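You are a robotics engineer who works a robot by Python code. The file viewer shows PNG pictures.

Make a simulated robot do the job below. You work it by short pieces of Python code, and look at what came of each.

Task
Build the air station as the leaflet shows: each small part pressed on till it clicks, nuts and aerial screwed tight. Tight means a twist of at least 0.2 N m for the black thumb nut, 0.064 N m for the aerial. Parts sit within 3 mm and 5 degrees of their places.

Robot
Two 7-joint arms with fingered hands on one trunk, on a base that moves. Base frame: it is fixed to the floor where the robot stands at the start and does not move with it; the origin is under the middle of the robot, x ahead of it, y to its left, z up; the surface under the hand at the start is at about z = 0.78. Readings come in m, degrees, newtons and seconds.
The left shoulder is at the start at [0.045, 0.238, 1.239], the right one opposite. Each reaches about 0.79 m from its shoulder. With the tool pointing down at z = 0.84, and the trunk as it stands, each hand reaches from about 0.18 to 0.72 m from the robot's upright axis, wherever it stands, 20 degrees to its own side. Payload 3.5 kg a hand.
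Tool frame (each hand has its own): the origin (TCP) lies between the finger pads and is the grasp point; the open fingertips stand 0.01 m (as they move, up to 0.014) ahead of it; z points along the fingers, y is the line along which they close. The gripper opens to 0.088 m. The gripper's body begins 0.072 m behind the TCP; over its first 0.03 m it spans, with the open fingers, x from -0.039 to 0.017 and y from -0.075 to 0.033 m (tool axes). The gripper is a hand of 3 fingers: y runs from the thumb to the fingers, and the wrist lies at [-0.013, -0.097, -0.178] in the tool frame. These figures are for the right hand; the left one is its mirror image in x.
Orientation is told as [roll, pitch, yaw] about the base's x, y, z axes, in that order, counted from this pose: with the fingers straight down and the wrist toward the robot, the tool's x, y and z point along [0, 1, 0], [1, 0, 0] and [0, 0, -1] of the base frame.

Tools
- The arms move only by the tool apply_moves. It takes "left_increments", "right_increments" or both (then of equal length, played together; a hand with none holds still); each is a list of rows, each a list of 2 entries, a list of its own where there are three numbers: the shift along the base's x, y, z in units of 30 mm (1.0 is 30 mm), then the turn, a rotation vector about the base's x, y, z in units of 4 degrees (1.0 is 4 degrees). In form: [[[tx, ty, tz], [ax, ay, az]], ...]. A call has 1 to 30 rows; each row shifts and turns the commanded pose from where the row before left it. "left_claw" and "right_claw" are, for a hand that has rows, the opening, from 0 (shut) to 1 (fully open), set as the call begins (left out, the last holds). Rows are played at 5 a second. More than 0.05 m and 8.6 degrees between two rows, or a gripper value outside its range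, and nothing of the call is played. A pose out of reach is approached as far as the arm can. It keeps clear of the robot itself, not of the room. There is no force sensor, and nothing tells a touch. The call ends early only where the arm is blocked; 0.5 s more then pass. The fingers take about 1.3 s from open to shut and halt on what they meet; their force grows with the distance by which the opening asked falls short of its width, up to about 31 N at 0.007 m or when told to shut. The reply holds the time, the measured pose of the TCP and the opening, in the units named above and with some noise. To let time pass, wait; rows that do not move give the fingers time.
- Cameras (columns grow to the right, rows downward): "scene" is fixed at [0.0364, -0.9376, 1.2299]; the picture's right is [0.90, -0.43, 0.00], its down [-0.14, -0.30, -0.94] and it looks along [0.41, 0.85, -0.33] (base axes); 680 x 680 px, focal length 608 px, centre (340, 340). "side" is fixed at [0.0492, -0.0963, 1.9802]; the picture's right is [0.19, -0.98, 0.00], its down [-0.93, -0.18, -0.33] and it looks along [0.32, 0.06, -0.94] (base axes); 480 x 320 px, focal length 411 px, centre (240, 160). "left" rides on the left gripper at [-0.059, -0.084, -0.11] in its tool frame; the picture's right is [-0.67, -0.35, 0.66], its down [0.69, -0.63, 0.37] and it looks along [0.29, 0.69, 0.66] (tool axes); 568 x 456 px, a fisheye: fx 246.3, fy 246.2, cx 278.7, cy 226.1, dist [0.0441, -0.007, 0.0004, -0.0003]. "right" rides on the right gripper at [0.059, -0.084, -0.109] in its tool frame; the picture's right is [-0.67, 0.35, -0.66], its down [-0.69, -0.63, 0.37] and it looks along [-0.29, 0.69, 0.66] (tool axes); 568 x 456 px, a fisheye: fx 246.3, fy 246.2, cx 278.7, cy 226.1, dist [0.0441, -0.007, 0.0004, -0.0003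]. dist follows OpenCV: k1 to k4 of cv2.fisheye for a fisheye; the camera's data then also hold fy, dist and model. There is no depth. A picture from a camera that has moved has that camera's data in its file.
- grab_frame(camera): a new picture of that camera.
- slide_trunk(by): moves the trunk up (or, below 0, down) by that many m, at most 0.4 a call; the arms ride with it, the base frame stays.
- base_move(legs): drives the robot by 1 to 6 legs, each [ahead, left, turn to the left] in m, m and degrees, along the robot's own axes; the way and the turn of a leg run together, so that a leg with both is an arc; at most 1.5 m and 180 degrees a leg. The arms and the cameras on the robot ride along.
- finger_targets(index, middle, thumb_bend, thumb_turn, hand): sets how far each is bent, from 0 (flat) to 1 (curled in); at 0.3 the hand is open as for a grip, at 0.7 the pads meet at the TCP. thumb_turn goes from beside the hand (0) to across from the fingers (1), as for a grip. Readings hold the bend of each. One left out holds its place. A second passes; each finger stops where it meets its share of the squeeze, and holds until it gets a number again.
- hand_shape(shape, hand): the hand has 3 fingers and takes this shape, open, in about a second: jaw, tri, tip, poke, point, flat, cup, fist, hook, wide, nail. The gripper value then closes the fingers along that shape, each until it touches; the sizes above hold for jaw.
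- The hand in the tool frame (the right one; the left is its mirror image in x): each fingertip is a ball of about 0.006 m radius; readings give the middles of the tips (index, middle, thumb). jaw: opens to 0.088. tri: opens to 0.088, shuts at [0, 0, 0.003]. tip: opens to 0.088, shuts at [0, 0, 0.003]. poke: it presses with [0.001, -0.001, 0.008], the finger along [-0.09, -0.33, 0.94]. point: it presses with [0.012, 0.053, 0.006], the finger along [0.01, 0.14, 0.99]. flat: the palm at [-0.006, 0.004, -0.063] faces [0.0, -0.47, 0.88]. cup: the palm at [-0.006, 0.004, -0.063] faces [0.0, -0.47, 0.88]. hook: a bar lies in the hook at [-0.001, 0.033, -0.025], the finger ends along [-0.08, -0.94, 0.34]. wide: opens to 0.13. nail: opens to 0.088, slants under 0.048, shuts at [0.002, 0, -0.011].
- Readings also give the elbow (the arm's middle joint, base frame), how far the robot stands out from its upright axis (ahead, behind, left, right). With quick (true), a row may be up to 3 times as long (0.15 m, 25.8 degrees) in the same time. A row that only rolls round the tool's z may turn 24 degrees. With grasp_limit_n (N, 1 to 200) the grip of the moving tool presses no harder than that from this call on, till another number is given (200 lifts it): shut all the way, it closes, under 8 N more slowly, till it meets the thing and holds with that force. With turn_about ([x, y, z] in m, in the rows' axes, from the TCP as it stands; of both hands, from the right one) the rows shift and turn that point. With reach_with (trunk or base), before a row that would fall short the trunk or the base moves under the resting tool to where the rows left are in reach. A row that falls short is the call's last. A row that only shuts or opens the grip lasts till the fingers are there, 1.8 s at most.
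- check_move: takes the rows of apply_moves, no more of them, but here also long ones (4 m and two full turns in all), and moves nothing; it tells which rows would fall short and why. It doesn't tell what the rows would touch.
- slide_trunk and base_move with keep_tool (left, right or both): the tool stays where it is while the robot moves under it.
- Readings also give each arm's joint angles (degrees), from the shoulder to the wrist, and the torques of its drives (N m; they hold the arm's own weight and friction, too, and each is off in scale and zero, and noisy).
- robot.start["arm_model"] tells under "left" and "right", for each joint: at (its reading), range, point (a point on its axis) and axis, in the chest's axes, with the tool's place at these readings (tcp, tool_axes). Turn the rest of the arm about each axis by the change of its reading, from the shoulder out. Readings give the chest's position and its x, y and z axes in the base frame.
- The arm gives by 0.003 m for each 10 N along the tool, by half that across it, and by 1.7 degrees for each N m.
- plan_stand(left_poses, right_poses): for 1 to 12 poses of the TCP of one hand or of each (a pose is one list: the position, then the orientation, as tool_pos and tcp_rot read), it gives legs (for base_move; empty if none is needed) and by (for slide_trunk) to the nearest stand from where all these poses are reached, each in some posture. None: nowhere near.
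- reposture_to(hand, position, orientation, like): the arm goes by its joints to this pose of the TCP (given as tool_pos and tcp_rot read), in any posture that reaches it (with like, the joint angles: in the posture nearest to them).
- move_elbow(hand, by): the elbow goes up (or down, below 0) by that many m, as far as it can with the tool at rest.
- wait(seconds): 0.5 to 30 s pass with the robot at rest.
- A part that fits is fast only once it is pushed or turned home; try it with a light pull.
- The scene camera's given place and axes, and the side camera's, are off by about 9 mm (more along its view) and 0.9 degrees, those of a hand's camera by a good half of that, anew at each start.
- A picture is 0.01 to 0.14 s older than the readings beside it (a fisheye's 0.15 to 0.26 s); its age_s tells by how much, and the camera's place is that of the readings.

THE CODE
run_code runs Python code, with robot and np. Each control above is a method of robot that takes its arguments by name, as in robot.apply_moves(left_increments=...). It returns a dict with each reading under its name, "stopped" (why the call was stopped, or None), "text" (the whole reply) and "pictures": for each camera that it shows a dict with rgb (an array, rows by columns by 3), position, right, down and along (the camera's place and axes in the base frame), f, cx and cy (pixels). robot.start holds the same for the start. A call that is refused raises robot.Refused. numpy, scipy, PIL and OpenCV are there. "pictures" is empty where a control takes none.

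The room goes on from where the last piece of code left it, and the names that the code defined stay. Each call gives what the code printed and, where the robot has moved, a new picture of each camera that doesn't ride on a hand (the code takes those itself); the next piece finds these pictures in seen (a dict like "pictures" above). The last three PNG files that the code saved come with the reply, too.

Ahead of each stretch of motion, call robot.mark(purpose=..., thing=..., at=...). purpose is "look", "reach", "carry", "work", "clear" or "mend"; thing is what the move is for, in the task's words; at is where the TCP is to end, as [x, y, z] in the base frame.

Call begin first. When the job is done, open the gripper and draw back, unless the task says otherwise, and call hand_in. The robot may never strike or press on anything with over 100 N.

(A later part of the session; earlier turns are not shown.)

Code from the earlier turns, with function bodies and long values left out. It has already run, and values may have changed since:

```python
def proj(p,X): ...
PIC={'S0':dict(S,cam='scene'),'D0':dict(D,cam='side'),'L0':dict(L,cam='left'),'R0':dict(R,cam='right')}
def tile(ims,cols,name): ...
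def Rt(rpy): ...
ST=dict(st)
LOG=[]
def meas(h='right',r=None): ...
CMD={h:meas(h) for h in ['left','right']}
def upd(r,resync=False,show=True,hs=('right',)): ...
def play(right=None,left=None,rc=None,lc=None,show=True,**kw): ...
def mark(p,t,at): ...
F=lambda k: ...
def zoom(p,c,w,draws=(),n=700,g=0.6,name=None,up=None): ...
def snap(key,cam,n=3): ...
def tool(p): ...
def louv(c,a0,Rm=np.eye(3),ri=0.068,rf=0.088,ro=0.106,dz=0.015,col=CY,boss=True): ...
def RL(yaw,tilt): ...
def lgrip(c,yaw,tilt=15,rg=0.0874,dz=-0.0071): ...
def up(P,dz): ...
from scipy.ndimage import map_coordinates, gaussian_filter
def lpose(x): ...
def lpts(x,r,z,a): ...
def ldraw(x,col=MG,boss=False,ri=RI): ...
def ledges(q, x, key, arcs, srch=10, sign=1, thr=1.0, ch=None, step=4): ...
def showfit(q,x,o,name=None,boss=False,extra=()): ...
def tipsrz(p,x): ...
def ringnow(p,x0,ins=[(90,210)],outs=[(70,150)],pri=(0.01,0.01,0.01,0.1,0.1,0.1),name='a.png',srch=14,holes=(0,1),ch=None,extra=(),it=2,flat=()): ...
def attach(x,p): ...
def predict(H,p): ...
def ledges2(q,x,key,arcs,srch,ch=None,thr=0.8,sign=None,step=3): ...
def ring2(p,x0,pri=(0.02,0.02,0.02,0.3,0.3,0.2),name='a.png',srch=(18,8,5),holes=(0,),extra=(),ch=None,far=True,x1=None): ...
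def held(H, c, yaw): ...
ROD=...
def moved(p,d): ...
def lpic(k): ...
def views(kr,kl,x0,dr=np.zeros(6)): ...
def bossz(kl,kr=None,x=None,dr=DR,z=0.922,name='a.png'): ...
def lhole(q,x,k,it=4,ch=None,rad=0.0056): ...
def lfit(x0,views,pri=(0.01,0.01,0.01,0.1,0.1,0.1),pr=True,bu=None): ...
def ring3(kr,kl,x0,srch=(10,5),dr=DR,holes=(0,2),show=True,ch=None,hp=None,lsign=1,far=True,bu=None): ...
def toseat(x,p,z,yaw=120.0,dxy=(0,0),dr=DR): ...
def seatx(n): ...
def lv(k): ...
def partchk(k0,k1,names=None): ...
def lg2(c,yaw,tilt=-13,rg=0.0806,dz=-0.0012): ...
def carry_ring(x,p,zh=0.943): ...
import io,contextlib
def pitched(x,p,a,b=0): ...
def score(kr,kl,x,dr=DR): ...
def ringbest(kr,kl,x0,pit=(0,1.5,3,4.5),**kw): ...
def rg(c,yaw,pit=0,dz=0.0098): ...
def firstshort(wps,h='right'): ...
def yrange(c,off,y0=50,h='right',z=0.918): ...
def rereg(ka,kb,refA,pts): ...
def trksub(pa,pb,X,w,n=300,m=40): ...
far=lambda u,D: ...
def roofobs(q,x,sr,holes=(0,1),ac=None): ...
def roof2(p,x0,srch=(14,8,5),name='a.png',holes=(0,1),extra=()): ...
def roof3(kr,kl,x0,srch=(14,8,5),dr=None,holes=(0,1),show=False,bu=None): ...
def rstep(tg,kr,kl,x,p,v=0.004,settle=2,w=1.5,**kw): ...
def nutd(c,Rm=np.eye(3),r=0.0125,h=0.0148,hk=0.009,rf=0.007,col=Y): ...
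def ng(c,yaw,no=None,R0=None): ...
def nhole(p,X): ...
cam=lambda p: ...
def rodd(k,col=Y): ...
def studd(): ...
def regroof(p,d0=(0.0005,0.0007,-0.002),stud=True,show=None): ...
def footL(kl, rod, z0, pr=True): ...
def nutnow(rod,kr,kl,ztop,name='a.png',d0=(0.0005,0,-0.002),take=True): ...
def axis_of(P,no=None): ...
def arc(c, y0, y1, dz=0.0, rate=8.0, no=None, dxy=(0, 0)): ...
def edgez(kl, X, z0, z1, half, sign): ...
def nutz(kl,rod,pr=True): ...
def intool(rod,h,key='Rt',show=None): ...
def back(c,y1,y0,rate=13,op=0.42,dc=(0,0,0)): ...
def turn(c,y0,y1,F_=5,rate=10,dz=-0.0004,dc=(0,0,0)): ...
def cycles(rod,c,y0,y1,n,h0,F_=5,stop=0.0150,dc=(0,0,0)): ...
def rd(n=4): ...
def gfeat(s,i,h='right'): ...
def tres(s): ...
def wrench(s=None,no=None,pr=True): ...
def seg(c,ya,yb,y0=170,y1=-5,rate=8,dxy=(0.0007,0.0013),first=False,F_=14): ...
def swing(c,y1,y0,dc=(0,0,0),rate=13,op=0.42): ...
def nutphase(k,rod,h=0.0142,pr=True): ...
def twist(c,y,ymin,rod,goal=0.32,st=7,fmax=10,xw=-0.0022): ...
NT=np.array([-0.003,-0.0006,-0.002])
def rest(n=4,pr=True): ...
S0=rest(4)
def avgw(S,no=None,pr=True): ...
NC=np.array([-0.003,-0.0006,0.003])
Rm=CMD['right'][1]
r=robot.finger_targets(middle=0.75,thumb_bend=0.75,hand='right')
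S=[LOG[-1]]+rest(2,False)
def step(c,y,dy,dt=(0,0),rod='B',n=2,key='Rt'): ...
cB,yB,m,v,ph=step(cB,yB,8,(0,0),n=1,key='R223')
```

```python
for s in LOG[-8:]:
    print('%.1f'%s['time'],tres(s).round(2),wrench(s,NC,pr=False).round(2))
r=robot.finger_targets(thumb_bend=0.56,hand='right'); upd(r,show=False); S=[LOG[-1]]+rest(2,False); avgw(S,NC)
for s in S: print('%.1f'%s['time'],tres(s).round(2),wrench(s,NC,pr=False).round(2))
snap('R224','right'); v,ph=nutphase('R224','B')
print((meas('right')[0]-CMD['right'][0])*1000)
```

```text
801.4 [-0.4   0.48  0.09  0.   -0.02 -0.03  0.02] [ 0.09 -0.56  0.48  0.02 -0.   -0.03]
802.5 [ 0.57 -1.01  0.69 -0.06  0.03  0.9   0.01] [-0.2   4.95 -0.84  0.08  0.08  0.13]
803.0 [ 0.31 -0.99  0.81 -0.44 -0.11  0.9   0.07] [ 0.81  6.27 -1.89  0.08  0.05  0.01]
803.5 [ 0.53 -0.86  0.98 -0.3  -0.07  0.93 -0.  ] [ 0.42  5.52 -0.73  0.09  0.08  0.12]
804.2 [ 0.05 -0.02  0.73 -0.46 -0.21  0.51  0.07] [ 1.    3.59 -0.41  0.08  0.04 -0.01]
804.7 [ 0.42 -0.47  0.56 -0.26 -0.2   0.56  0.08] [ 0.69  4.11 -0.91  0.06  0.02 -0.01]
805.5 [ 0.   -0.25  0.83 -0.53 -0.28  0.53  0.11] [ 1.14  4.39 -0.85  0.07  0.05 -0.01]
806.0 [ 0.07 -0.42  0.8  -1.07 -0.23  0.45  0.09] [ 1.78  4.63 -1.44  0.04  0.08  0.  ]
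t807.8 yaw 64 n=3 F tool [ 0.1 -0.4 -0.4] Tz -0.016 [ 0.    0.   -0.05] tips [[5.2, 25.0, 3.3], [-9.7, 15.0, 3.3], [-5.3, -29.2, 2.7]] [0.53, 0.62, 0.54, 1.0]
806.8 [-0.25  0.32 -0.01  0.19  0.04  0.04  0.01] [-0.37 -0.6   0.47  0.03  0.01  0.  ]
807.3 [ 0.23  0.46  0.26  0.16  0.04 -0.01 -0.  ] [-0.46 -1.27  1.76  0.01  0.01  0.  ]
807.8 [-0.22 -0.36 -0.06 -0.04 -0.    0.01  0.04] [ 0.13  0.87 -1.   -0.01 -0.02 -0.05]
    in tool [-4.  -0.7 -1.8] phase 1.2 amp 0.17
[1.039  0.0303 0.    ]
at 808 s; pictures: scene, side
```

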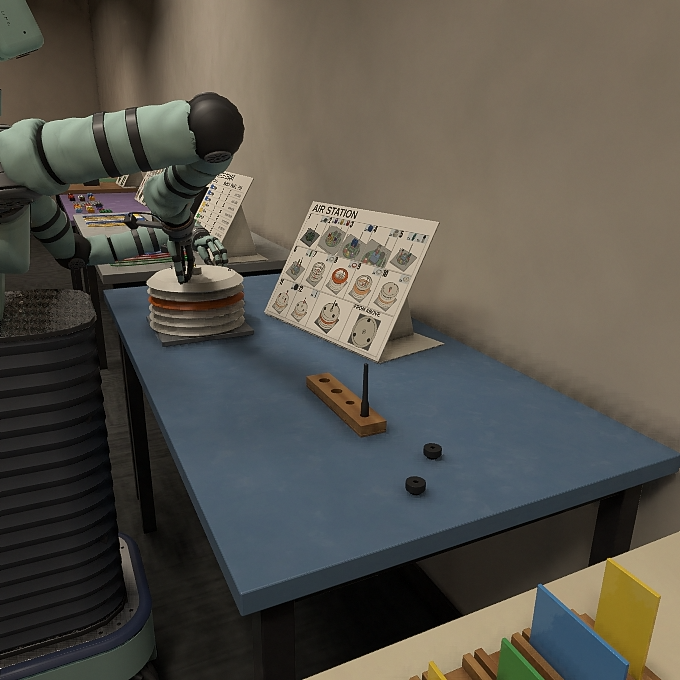

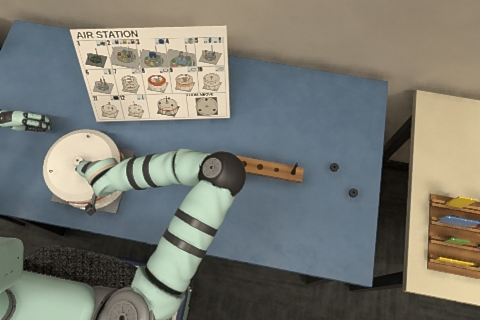

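```python
def geo(S,v):
    m=avgw(S,NC); Rm=Rt(S[-1]['right_tcp_rot']); f=(Rm.T@m[:3])[:2]; d=np.array(S[-1]['right_fingertips'][1][:2])-v[:2]; n=d/np.linalg.norm(d); t=np.array([-n[1],n[0]])
    print('   middle: dist %.1f phi %.0f N %.1f tang %.1f -> T cw %.3f'%(np.linalg.norm(d)*1000,np.degrees(np.arctan2(-d[0],d[1])),-f@n,f@t,0.0123*f@t))
r=robot.finger_targets(middle=0.75,hand='right'); upd(r,show=False); S=[LOG[-1]]+rest(1,False)
snap('R225','right'); v,ph=nutphase('R225','B'); geo(S,v)
cB,yB,m,v,ph=step(cB,yB,10,(0,0),n=2,key='R226'); geo(LOG[-3:],v)
tile([zoom(F('R225'),ROD['B']+[0,0,0.92],0.07,(),n=625,g=0.6)['im'],zoom(F('R226'),ROD['B']+[0,0,0.92],0.07,(),n=625,g=0.6)['im']],2,'a.png')
```

```text
in tool [-3.1 -2.6 -2.3] phase 0.9 amp 0.05
t809.2 yaw 64 n=2 F tool [ 2.  -5.6 -1.4] Tz 0.101 [0.1 0.1] tips [[5.2, 25.0, 3.3], [-9.4, 12.6, 3.0], [-5.3, -29.2, 2.7]] [0.53, 0.66, 0.54, 1.0]
   middle: dist 16.4 phi 22 N 5.9 tang 0.3 -> T cw 0.003
t811.1 yaw 54 n=3 F tool [-1.1 -5.2 -1.6] Tz -0.035 [-0.04  0.01 -0.07] tips [[5.2, 25.0, 3.3], [-9.4, 12.6, 3.0], [-5.3, -29.2, 2.7]] [0.53, 0.66, 0.54, 1.0]
    in tool [-3.7 -2.7 -1. ] phase 29.6 amp 0.22
t811.1 yaw 54 n=3 F tool [-1.1 -5.2 -1.6] Tz -0.035 [-0.04  0.01 -0.07] tips [[5.2, 25.0, 3.3], [-9.4, 12.6, 3.0], [-5.3, -29.2, 2.7]] [0.53, 0.66, 0.54, 1.0]
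   middle: dist 16.4 phi 20 N 4.5 tang 2.9 -> T cw 0.035
at 811 s; pictures: scene, side, a.png
```

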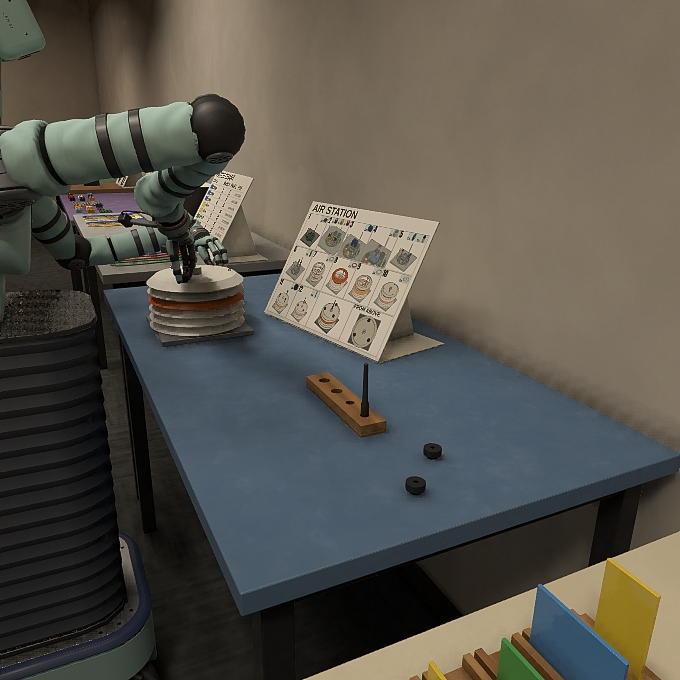

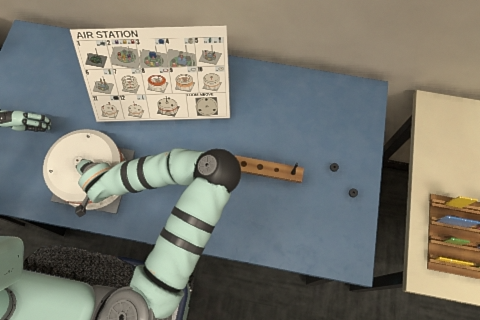

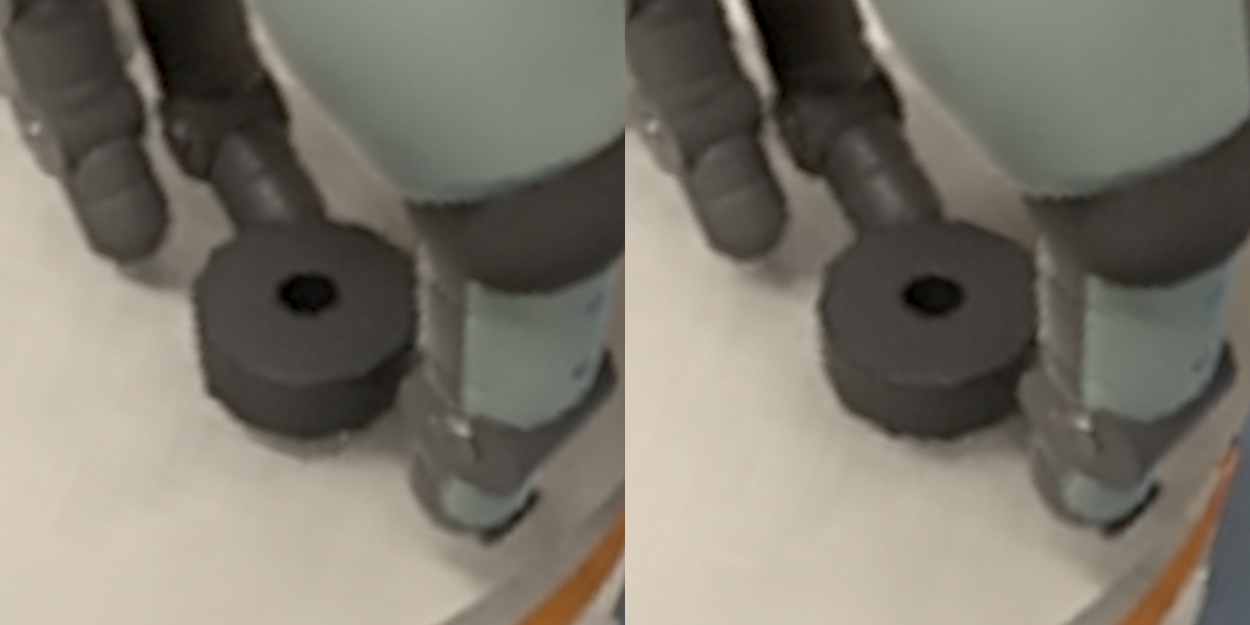

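```python
play(right=[CMD['right']],grasp_limit_n=200,show=False)
r=robot.finger_targets(middle=0.8,thumb_bend=0.55,thumb_turn=1.0,hand='right'); upd(r,show=False); S=[LOG[-1]]+rest(1,False)
snap('R227','right'); v,ph=nutphase('R227','B'); geo(S,v); print((meas('right')[0]-CMD['right'][0])*1000)
print(r['text'][:300])
```

```text
in tool [-2.9 -4.1 -1.7] phase 29.1 amp 0.20
t812.9 yaw 54 n=2 F tool [ 0.9 -7.2 -1. ] Tz -0.066 [-0.13 -0.01] tips [[5.2, 25.0, 3.3], [-11.0, 9.1, -0.2], [-0.4, -22.6, 2.3]] [0.53, 0.7, 0.55, 1.0]
   middle: dist 15.5 phi 32 N 6.7 tang 3.0 -> T cw 0.037
[2.68   2.2359 0.7   ]
time: 812.4
left_tool_pos: [0.4275, 0.5448, 0.8793]
left_tcp_rot: [-0.1, -40.1, -74.9]
left_gripper_width: 0.0173
left_shape: jaw
left_bend: [0.62, 0.62, 0.62, 1.0]
left_fingertips: [[-0.0049, 0.015, 0.0033], [0.0096, 0.0149, 0.0033], [0.0002, -0.0159, 0.003]]
left_joint angles: [24.7, 37.4, 2.0, 85
at 813 s; pictures: scene, side
```

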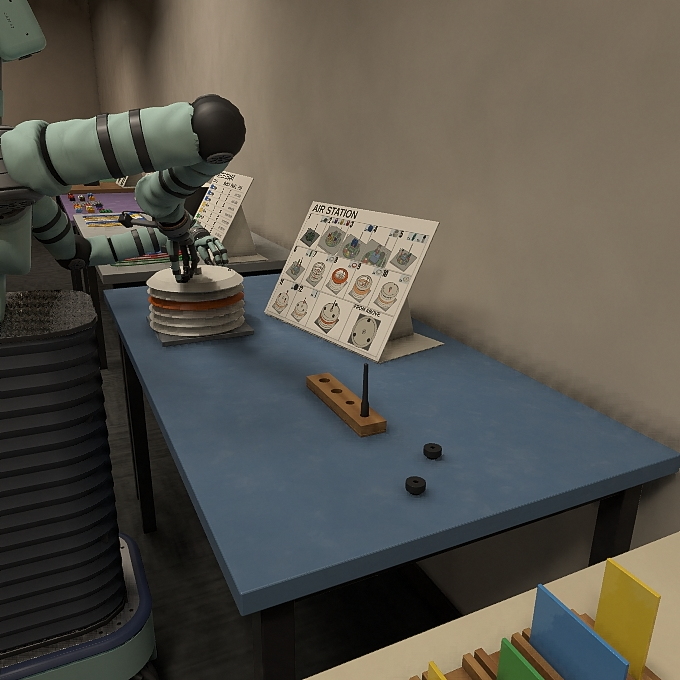

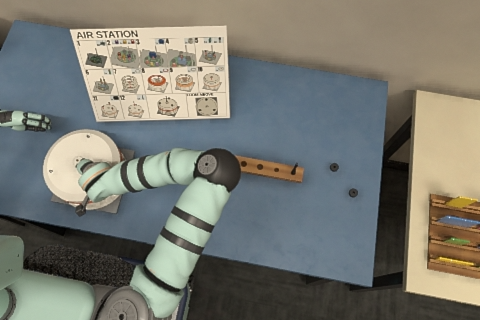

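```python
r=robot.finger_targets(thumb_bend=0.57,thumb_turn=0.95,hand='right'); upd(r,show=False); avgw([LOG[-1]],NC)
```

```text
t813.7 yaw 54 n=1 F tool [ 1.3 -6.4 -0.2] Tz -0.028 [-0.03] tips [[5.2, 25.0, 3.3], [-11.0, 9.1, -0.2], [4.9, -22.8, 2.0]] [0.53, 0.7, 0.55, 0.97]
at 814 s; pictures: scene, side
```

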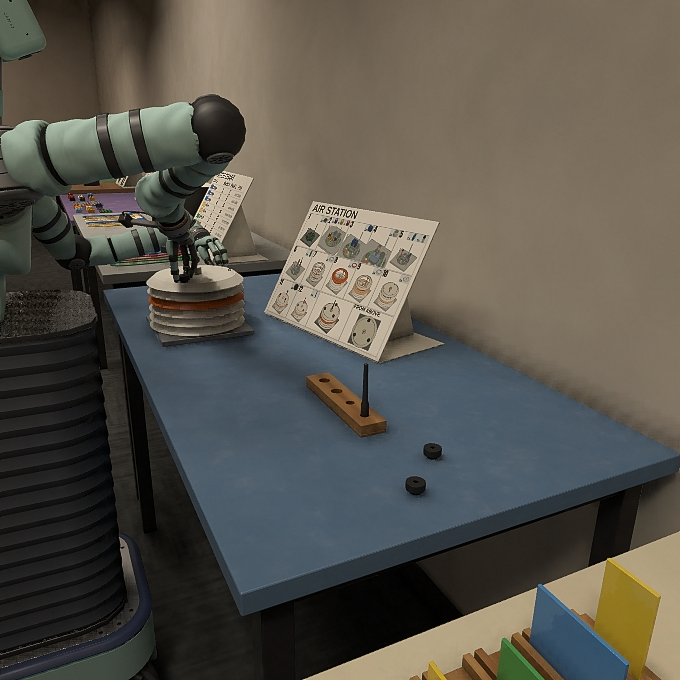

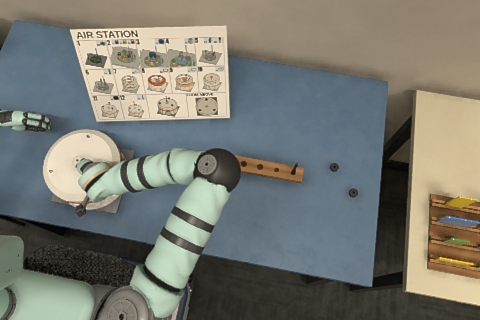

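```python
def geo2(S,v,Ft=15.0):
    m=avgw(S,NC); Rm=Rt(S[-1]['right_tcp_rot']); tp=np.array(S[-1]['right_fingertips'])[:,:2]-v[:2]
    print('   phi middle %.0f thumb %.0f  dist %.1f %.1f'%(np.degrees(np.arctan2(-tp[1,0],tp[1,1])),np.degrees(np.arctan2(tp[2,0],-tp[2,1])),*(np.linalg.norm(tp[1:],axis=1)*1000)))
r=robot.finger_targets(thumb_bend=0.75,thumb_turn=0.96,hand='right'); upd(r,show=False); S=[LOG[-1]]+rest(1,False)
snap('R228','right'); v,ph=nutphase('R228','B'); geo2(S,v)
tile([zoom(F('R227'),ROD['B']+[0,0,0.92],0.07,(),n=625,g=0.6)['im'],zoom(F('R228'),ROD['B']+[0,0,0.92],0.07,(),n=625,g=0.6)['im']],2,'a.png')
```

```text
code375:7: RuntimeWarning: invalid value encountered in scalar divide
  j=D.argmax(1); ok=D.max(1)>0.5*np.percentile(D.max(1),80); r=np.array([((D[i]-0.5*D[i,j[i]]).clip(0)*R_).sum()/(D[i]-0.5*D[i,j[i]]).clip(0).sum() for i in range(len(A))])
    in tool [-4.3 11.3 -0.6] phase 26.2 amp 0.33
t815.5 yaw 54 n=2 F tool [-2.1  0.7 -0.5] Tz -0.098 [-0.14 -0.06] tips [[5.2, 25.0, 3.3], [-8.8, 14.6, 1.8], [5.5, -11.7, 4.5]] [0.53, 0.63, 0.69, 0.98]
   phi middle 54 thumb 23  dist 5.5 25.0
at 815 s; pictures: scene, side, a.png
```

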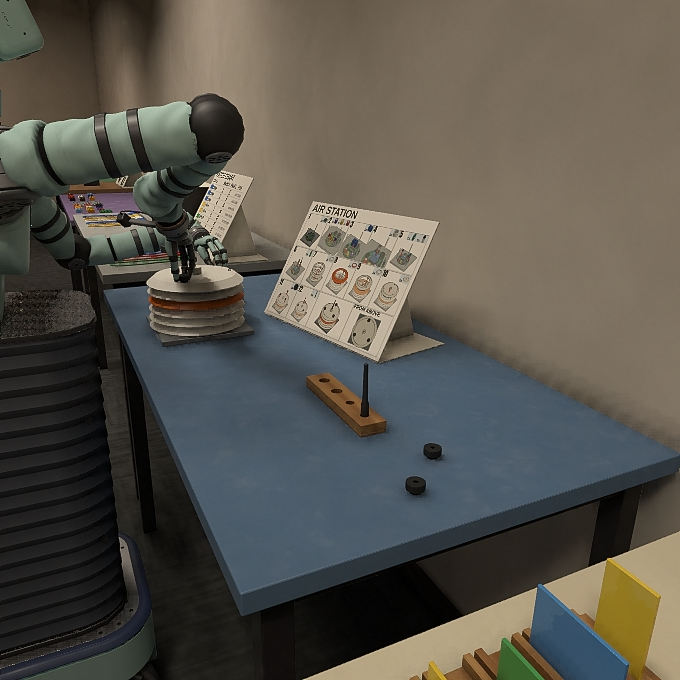

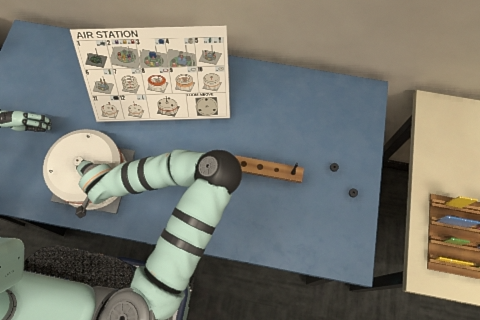

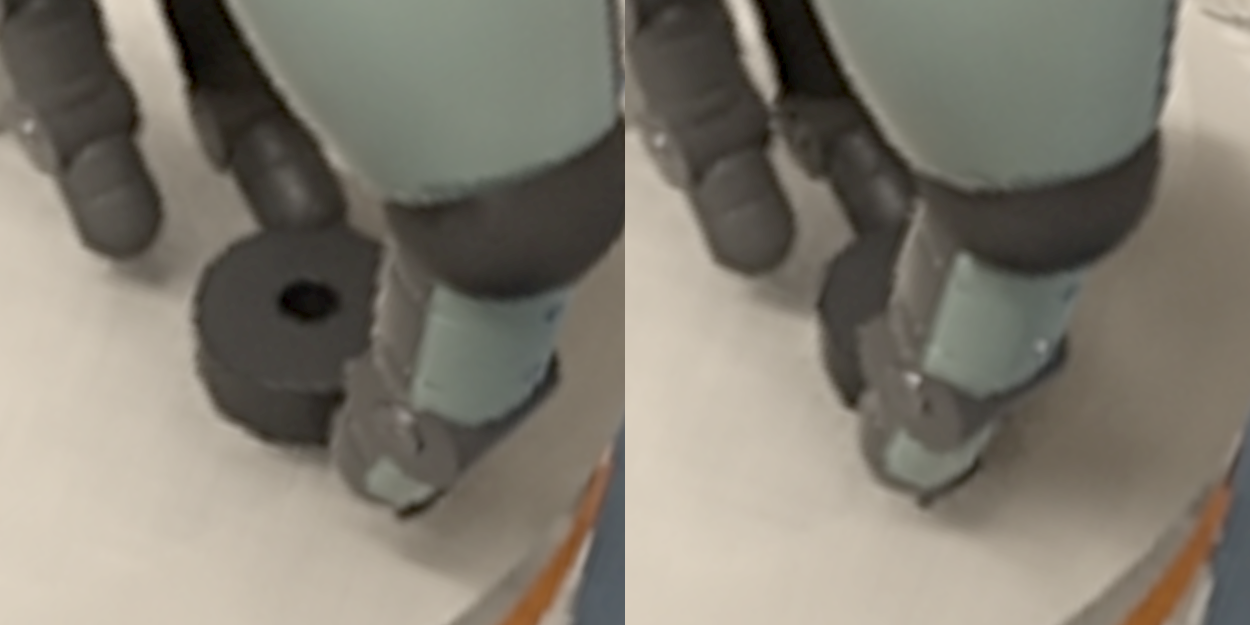

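```python
def rodtool(k,rod):
    p=F(k)
    with contextlib.redirect_stdout(io.StringIO()): d=regroof(p)
    t,Rm=tool(p); return Rm.T@(np.r_[ROD[rod][:2],0.9216]-t-d[:3])
for k in ['R224','R225','R226','R227','R228']: print(k,(rodtool(k,'B')*1000).round(1))
def step(c,y,dy,dt=(0,0),rod='B',n=1,key='Rt'):
    c2=c+CMD['right'][1]@np.r_[dt,0]
    play(right=[ng((c+c2)/2,y-dy*0.6,NT),ng(c2,y-dy,NT)],show=False); S=[LOG[-1]]+rest(n,False) if n else [LOG[-1]]; snap(key,'right'); v=rodtool(key,rod); geo2(S,v); print('   rod in tool',(v*1000).round(1)); return c2,y-dy,v
cB,yB,v=step(cB,yB,8,(0,-0.002),key='R229')
```

```text
R224 [-3.7 -0.6 -1.8]
R225 [-2.6 -2.4 -2.3]
R226 [-3.2 -2.6 -1. ]
R227 [-2.6 -3.8 -1.6]
R228 [-4.5  0.7 -0.6]
t816.7 yaw 46 n=2 F tool [-4.1 -0.2 -0.6] Tz -0.168 [-0.13 -0.2 ] tips [[5.2, 25.0, 3.3], [-8.7, 16.3, 1.9], [4.5, -11.7, 4.5]] [0.53, 0.62, 0.69, 1.0]
   phi middle 13 thumb 36  dist 15.0 16.6
   rod in tool [-5.4  1.7 -0.8]
at 817 s; pictures: scene, side
```

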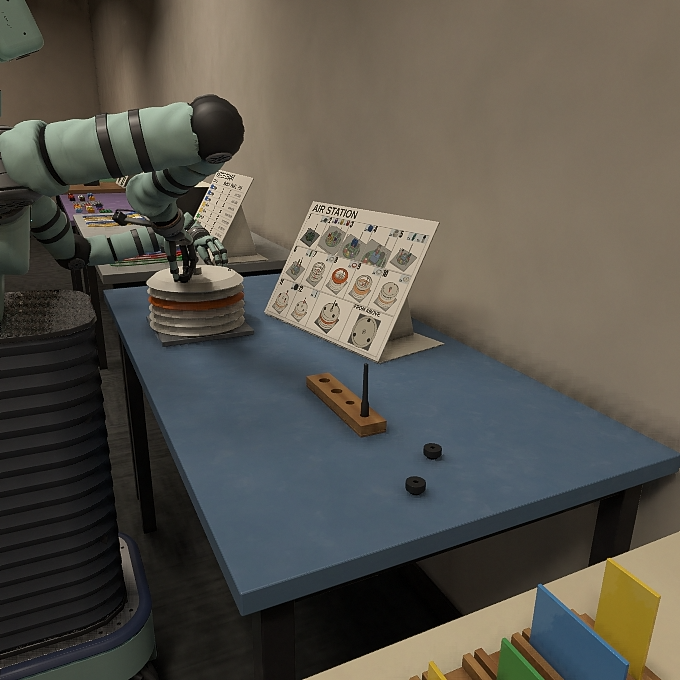

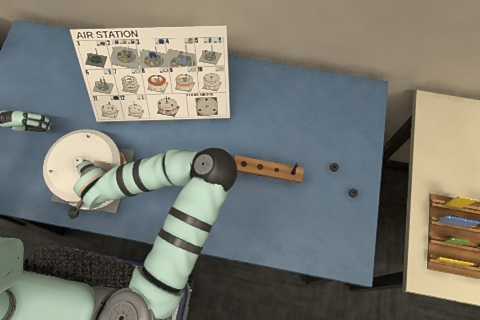

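```python
cB,yB,v=step(cB,yB,8,(0,0),key='R230',n=2)
tile([zoom(F('R229'),ROD['B']+[0,0,0.92],0.07,(),n=625,g=0.6)['im'],zoom(F('R230'),ROD['B']+[0,0,0.92],0.07,(),n=625,g=0.6)['im']],2,'a.png')
```

```text
t818.5 yaw 38 n=3 F tool [-3.4  0.5  2.1] Tz -0.117 [-0.09 -0.11 -0.15] tips [[5.2, 25.0, 3.3], [-9.2, 17.4, 2.4], [2.6, -12.5, 4.5]] [0.53, 0.61, 0.69, 1.0]
   phi middle 17 thumb 26  dist 15.9 16.3
   rod in tool [-4.6  2.1 -1. ]
at 818 s; pictures: scene, side, a.png
```

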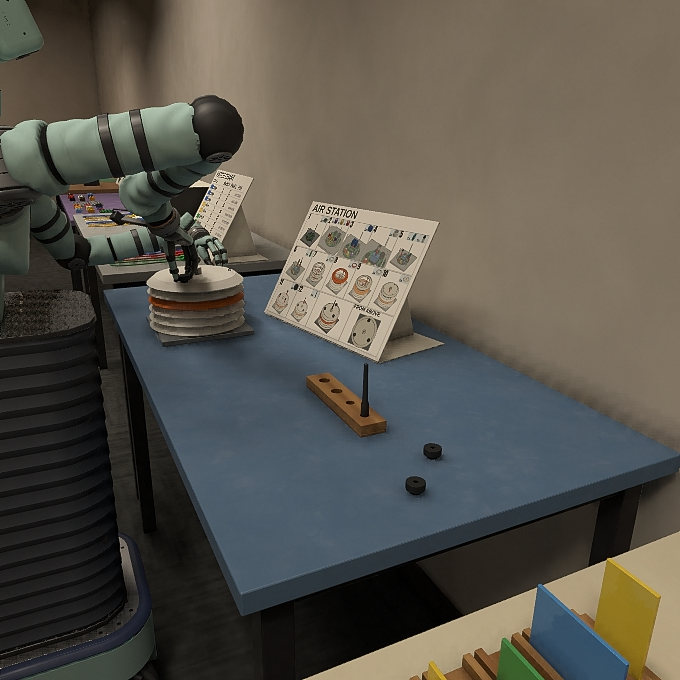

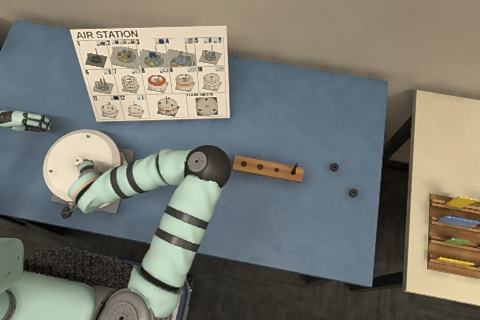

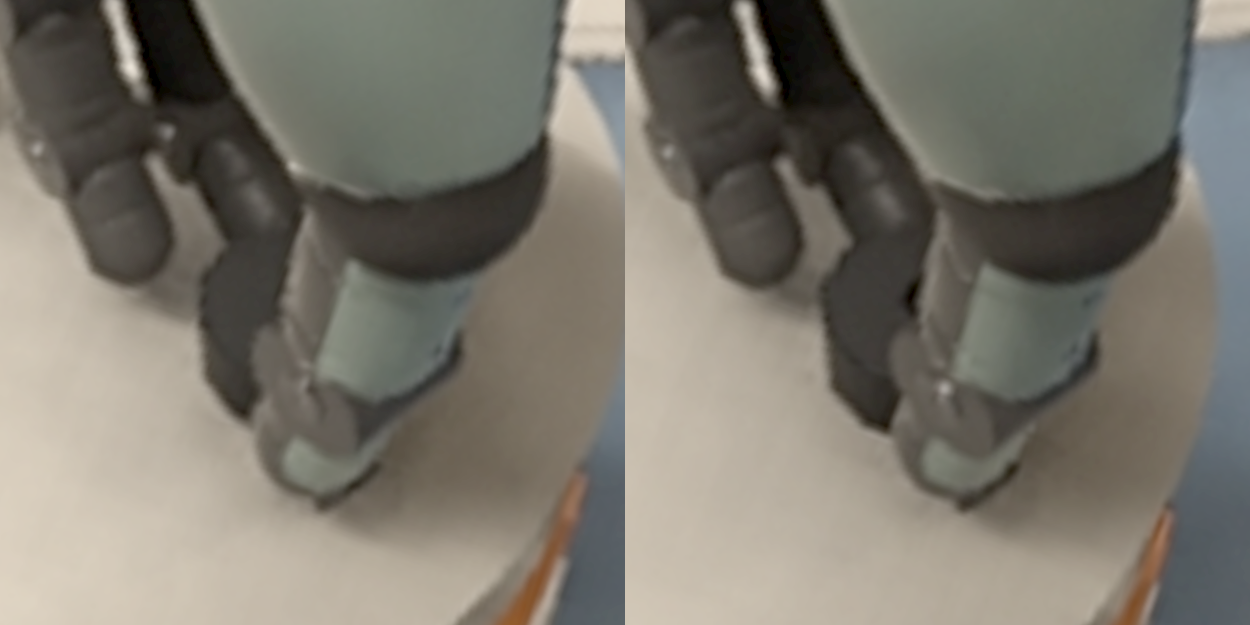

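```python
r=robot.finger_targets(middle=0.95,thumb_bend=0.82,thumb_turn=0.96,hand='right'); upd(r,show=False); S=[LOG[-1]]+rest(2,False)
snap('R231','right'); v=rodtool('R231','B'); geo2(S,v); print((v*1000).round(1))
tile([zoom(F('R230'),ROD['B']+[0,0,0.92],0.07,(),n=625,g=0.6)['im'],zoom(F('R231'),ROD['B']+[0,0,0.92],0.07,(),n=625,g=0.6)['im']],2,'a.png')
```

```text
t820.7 yaw 38 n=3 F tool [ 2.3 -6.   3.4] Tz 0.058 [0.04 0.07 0.06] tips [[5.2, 25.0, 3.3], [-11.0, 8.8, 6.0], [11.8, 20.0, -15.2]] [0.53, 0.63, 0.91, 0.71]
   phi middle 39 thumb 147  dist 13.9 26.1
[-2.2 -2.  -0.3]
at 821 s; pictures: scene, side, a.png
```

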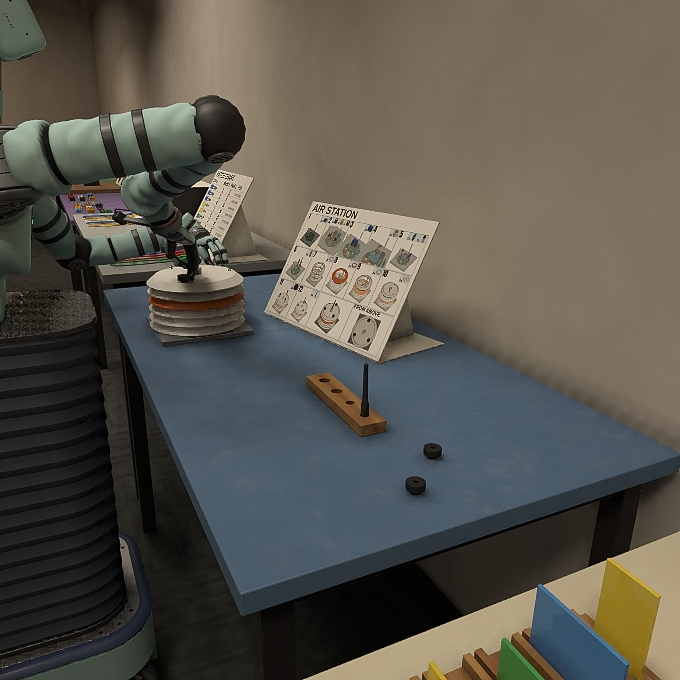

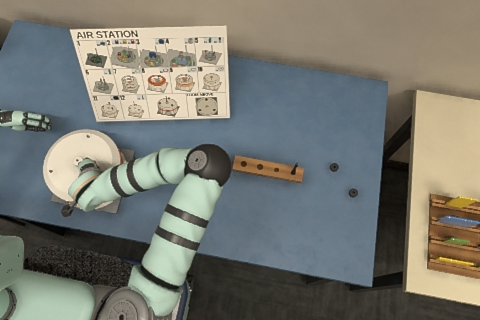

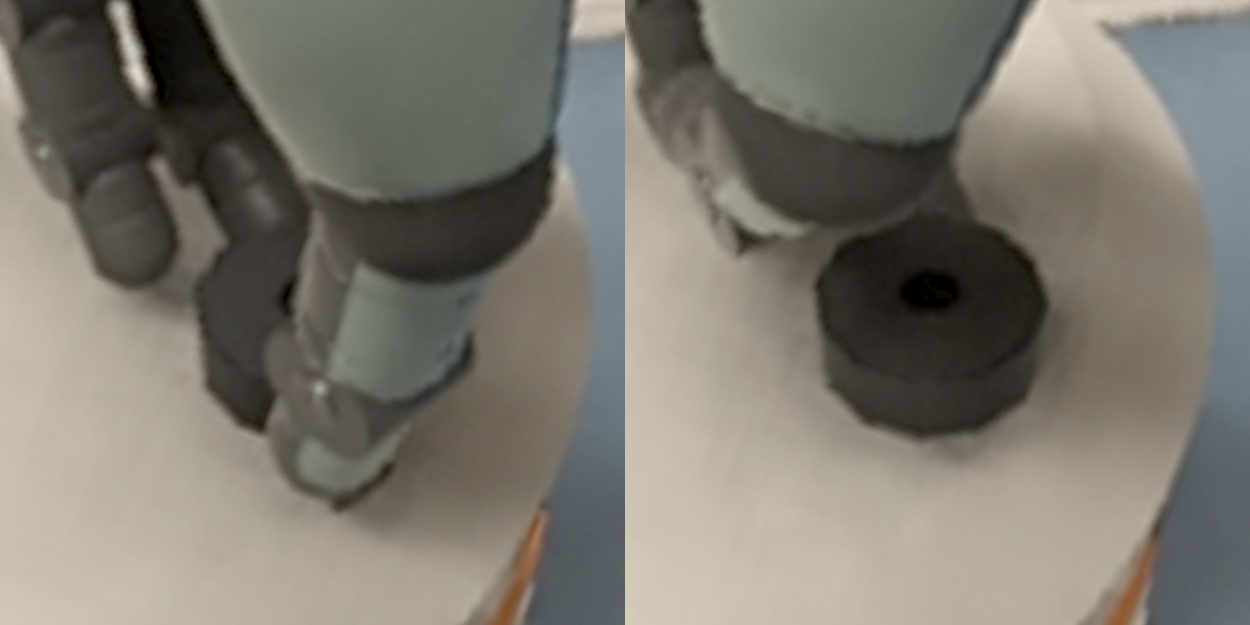

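```python
for k in ['R224','R226','R227','R231']: nutphase(k,'B')
def polyfit_phase(k,rod,h=0.0142,a0=-85,a1=85,pr=True):
    # phase of the 12-gon from the lower front edge and from the shading of the side faces
    p=F(k)
    with contextlib.redirect_stdout(io.StringIO()): d=regroof(p)
    pp=moved(p,d); c=nhole(pp,np.r_[ROD[rod][:2],0.9074+h]); g=pp['rgb'].astype(float).mean(2); cam=pp['position']-c; ac=np.arctan2(cam[1],cam[0]); A=ac+np.radians(np.arange(a0,a1,1.0)); R_=np.arange(0.0095,0.0155,0.00005)
    P=c+np.array([0,0,-0.009])+R_[None,:,None]*np.stack([np.cos(A),np.sin(A),0*A],1)[:,None]; U=proj(pp,P); V=map_coordinates(g,[U[...,1],U[...,0]],order=3); D=np.gradient(V,axis=1)
    j=D.argmax(1); ok=D.max(1)>0.5*np.percentile(D.max(1),80); Wt=(D-0.5*D.max(1,keepdims=True)).clip(0)+1e-12; r=(Wt*R_).sum(1)/Wt.sum(1)
    B=np.stack([np.ones_like(A),np.cos(A),np.sin(A),np.cos(12*A),np.sin(12*A)],1)[ok]; th=np.linalg.lstsq(B,r[ok],rcond=None)[0]; ph=np.degrees(np.arctan2(th[4],th[3]))/12%30
    if pr: print(k,'phase %.1f amp %.2f r %.2f n %d'%(ph,np.hypot(*th[3:])*1000,th[0]*1000,ok.sum()))
    return ph
polyfit_phase('R231','B'); polyfit_phase('R224','B',a1=20); polyfit_phase('R226','B',a1=30); polyfit_phase('R221','B',a1=10)
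print(regroof(F('R231')))
```

```text
in tool [-4.  -0.7 -1.8] phase 1.2 amp 0.17
    in tool [-3.7 -2.7 -1. ] phase 29.6 amp 0.22
    in tool [-2.9 -4.1 -1.7] phase 29.1 amp 0.20
    in tool [-2.9 -1.8 -0.3] phase 0.4 amp 0.19
R231 phase 27.5 amp 0.17 r 12.41 n 153
R224 phase 1.2 amp 0.17 r 12.18 n 70
R226 phase 29.5 amp 0.22 r 12.35 n 89
R221 phase 0.5 amp 0.08 r 14.64 n 70
reg mm [ 0.2 -1.3 -1.6] n 103 med 0.68 | [ 0.0002 -0.0013 -0.0016  0.      0.      0.    ]
at 821 s; pictures: none, as the robot has not moved
```

```python
r=robot.finger_targets(middle=0.55,hand='right'); upd(r,show=False)
snap('R232','right'); v=rodtool('R232','B'); print((v*1000).round(1),ST['right_fingertips']); 
# aim: rod at in-tool x=-4, y=-0.8 without load
Rm=CMD['right'][1]; cB=CMD['right'][0]+Rm@np.array([v[0]+0.0011,v[1],-0.002+(v[2]+0.0017)]); print(cB)
mark('mend','thumb nut 1 on its rod',ng(cB,95,NT)[0])
c0=axis_of(CMD['right'])
play(right=[ng(c0+[0,0,0.007],yB,NT),ng(c0+[0,0,0.014],yB+3,NT)],show=False)
s=arc(c0+[0,0,0.014],yB+3,95,0.0,rate=11,dxy=(cB-c0)[:2]); n=len(s)
zs=[0]*(n-2)+[0.003,0.008]; s=[(p-np.array([0,0,z]),R_) for (p,R_),z in zip(s,zs)]+[ng(cB+[0,0,0.002],95,NT),ng(cB,95,NT),ng(cB,95,NT)]
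play(right=s,rc=0.42,grasp_limit_n=200); yB=95
snap('R233','right'); v=rodtool('R233','B'); print((v*1000).round(1),ST['right_fingertips']); nutphase('R233','B')
```

```text
[-3.3  1.8 -1.9] [[0.0052, 0.025, 0.0033], [-0.0094, 0.022, 0.0034], [0.0326, 0.0216, -0.0225]]
[0.2958 0.3333 0.9224]
t825.3 right [0.2939 0.3332 0.921 ] [ 0.3  0.  95. ] err mm [ 1.1 -0.4  0.6] w 0.0367 q [105, 48, -99, 118, 110, -34, -3] el [0.28, -0.02, 1.22]
[-3.9 -0.5 -1.7] [[0.0052, 0.0242, 0.0023], [-0.0094, 0.0242, 0.0026], [-0.0001, -0.0249, 0.003]]
    in tool [-4.3 -0.5 -1.7] phase 29.4 amp 0.21
at 825 s; pictures: scene, side
```

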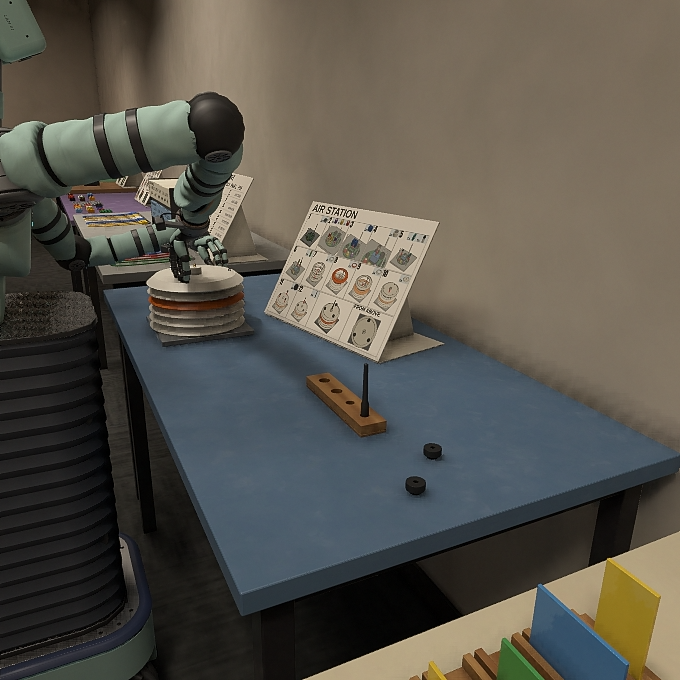

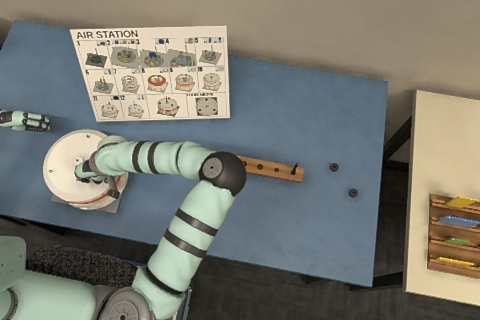

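```python
mark('work','thumb nut 1 on its rod',ng(cB,60,NT)[0])
def geo3(S,v):
    m=avgw(S,NC); tp=np.array(S[-1]['right_fingertips'])[:,:2]-v[:2]
    print('   phi index %.0f middle %.0f thumb %.0f'%(np.degrees(np.arctan2(-tp[0,0],tp[0,1])),np.degrees(np.arctan2(-tp[1,0],tp[1,1])),np.degrees(np.arctan2(tp[2,0],-tp[2,1]))),'rod',(v*1000).round(1)); return m
def step(c,y,dy,dt=(0,0),rod='B',n=1,key='Rt',**kw):
    c2=c+CMD['right'][1]@np.r_[dt,0]
    play(right=[ng((c+c2)/2,y-dy*0.6,NT),ng(c2,y-dy,NT)],show=False,**kw); S=[LOG[-1]]+rest(n,False) if n else [LOG[-1]]; snap(key,'right'); v=rodtool(key,rod); m=geo3(S,v)
    try: nutphase(key,rod)
    except Exception as e: print(e)
    return c2,y-dy,v,m
play(right=[CMD['right']],rc=0.0,grasp_limit_n=200,show=False); S=[LOG[-1]]; snap('R234','right'); v=rodtool('R234','B'); m=geo3(S,v); nutphase('R234','B')
if ST['right_fingertips'][2][0]<0.004:
    cB,yB,v,m=step(cB,yB,8,key='R235')
    if ST['right_fingertips'][2][0]<0.004 and np.hypot(*m[:2])<14: cB,yB,v,m=step(cB,yB,8,key='R236')
tile([zoom(F('R234'),ROD['B']+[0,0,0.92],0.07,(),n=625,g=0.6)['im'],zoom(F('R236' if 'R236' in PIC else 'R234'),ROD['B']+[0,0,0.92],0.07,(),n=625,g=0.6)['im']],2,'a.png')
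```

```text
t826.6 yaw 95 n=1 F tool [-0.4 -0.9  0.2] Tz -0.033 [-0.03] tips [[5.0, 12.9, 4.1], [-8.7, 13.4, 4.3], [-0.2, -18.9, 3.1]] [0.63, 0.63, 0.59, 1.0]
   phi index -30 middle 21 thumb 9 rod [-3.1 -1.3 -1.4]
    in tool [-3.4 -1.4 -1.4] phase 29.8 amp 0.26
t828.0 yaw 87 n=2 F tool [-4.7 -0.3 -1.6] Tz -0.081 [-0.12 -0.04] tips [[5.3, 10.2, 3.0], [-7.5, 13.9, 3.5], [-0.2, -15.6, 1.9]] [0.68, 0.63, 0.6, 1.0]
   phi index -45 middle 8 thumb 19 rod [-5.4 -0.7 -1.8]
    in tool [-5.9 -0.4 -1.8] phase 2.6 amp 0.20
t829.2 yaw 79 n=2 F tool [-6.1 -0.7 -3.1] Tz -0.120 [-0.13 -0.11] tips [[6.8, 8.2, 3.4], [-10.0, 14.7, 3.4], [-1.7, -15.7, 2.7]] [0.7, 0.62, 0.6, 1.0]
   phi index -58 middle 15 thumb 16 rod [-6.1  0.1 -1.8]
    in tool [-6.3  0.1 -1.8] phase 20.1 amp 0.32
at 829 s; pictures: scene, side, a.png
```

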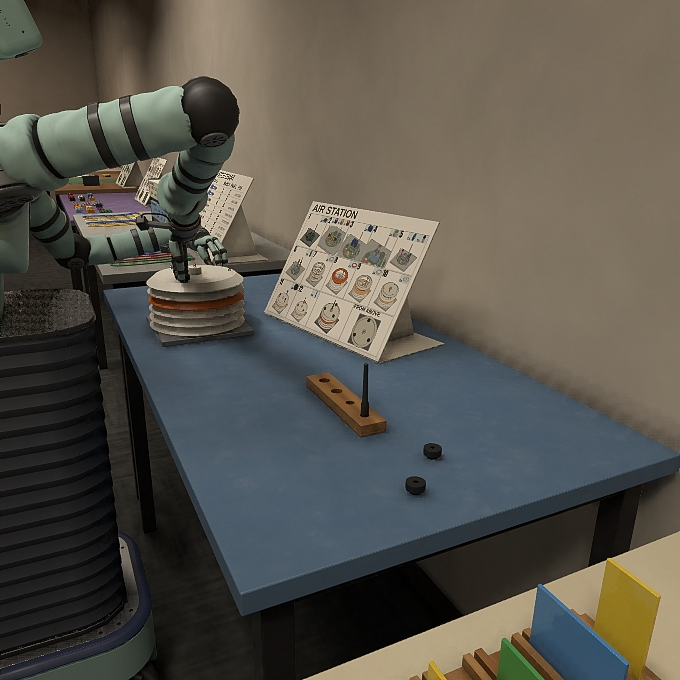

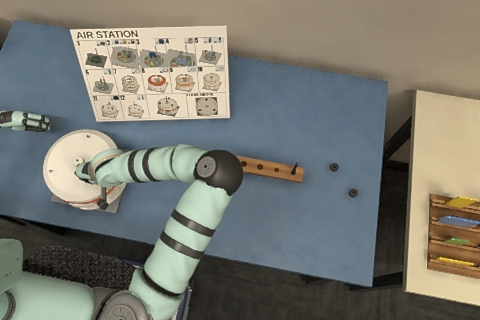

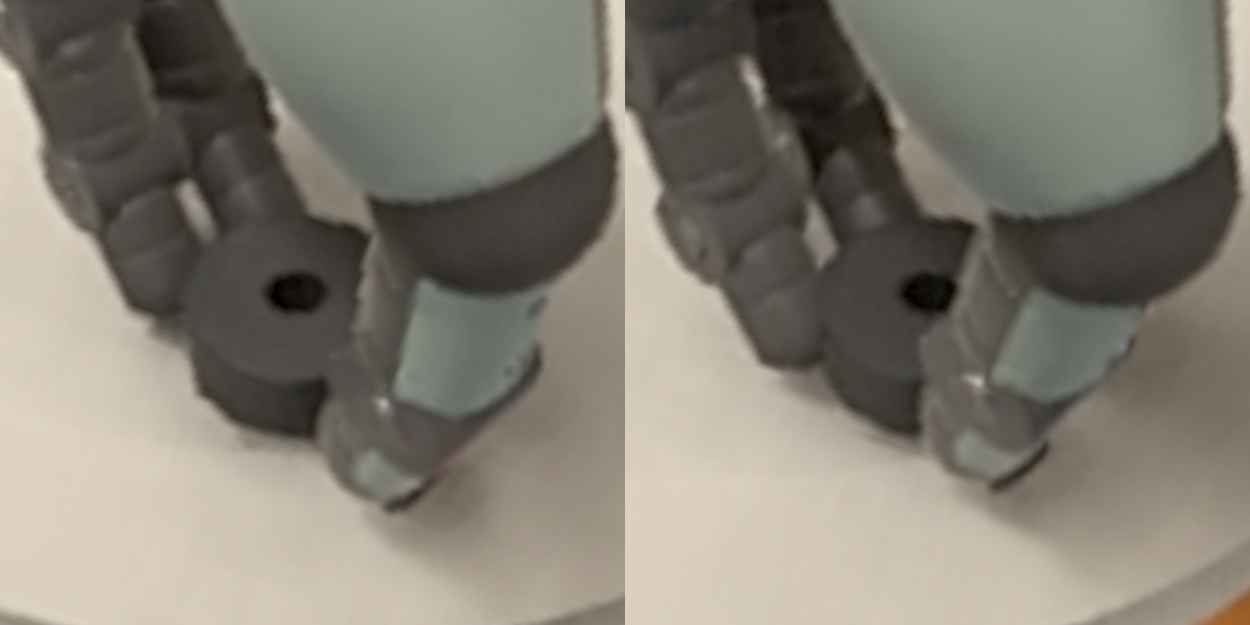

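```python
def sgrab(n=3): return np.mean([robot.grab_frame(camera='scene')['pictures']['scene']['rgb'].astype(float).mean(2) for i in range(n)],0)
SREF=sgrab(5)
def smove(box=(146,288,250,345)):
    g=sgrab(); x0,y0,x1,y1=box; a=gaussian_filter(SREF,0.8); b=gaussian_filter(g,0.8); gy,gx=np.gradient((a+b)/2); sl=(slice(y0,y1),slice(x0,x1))
    A=np.stack([gx[sl].ravel(),gy[sl].ravel(),a[sl].ravel(),np.ones(a[sl].size)],1); d=(a-b)[sl].ravel(); w=np.ones_like(d)
    for i in range(4):
        th=np.linalg.lstsq(A*w[:,None],d*w,rcond=None)[0]; r=d-A@th; w=1/np.sqrt(1+(r/3)**2)
    print('   station shift in scene picture, mm',(th[:2]*2.3).round(2)); return th[:2]*2.3
from scipy.ndimage import gaussian_filter
smove()
for k in ['R237','R238']:
    cB,yB,v,m=step(cB,yB,8,(0.0018,0),key=k); sm=smove()
    if ST['right_fingertips'][2][0]>0.003 or np.hypot(*m[:2])>15 or np.abs(sm).max()>0.7: break
tile([zoom(F('R237'),ROD['B']+[0,0,0.92],0.07,(),n=625,g=0.6)['im'],zoom(F(k),ROD['B']+[0,0,0.92],0.07,(),n=625,g=0.6)['im']],2,'a.png')
```

```text
station shift in scene picture, mm [0. 0.]
t830.5 yaw 71 n=2 F tool [-8.  -1.9 -3.3] Tz -0.267 [-0.18 -0.35] tips [[4.5, 3.2, 0.9], [-12.1, 13.1, 3.6], [2.5, -10.7, 1.3]] [0.72, 0.63, 0.63, 1.0]
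   phi index -72 middle 12 thumb 51 rod [-9.2 -1.2 -2.5]
    in tool [-15.4  -5.3  -2.5] phase 7.0 amp 1.13
   station shift in scene picture, mm [-0.09 -0.03]
t831.9 yaw 63 n=2 F tool [-10.5  -3.7  -1.5] Tz -0.352 [-0.37 -0.33] tips [[3.7, -7.0, -2.9], [-12.0, 15.6, 6.3], [1.1, -7.6, 1.0]] [0.75, 0.59, 0.66, 1.0]
   phi index -116 middle 2 thumb 58 rod [-11.5   0.3  -1.4]
    in tool [-18.6  -4.3  -1.4] phase 17.8 amp 0.76
   station shift in scene picture, mm [-0.17  0.01]
at 832 s; pictures: scene, side, a.png
```

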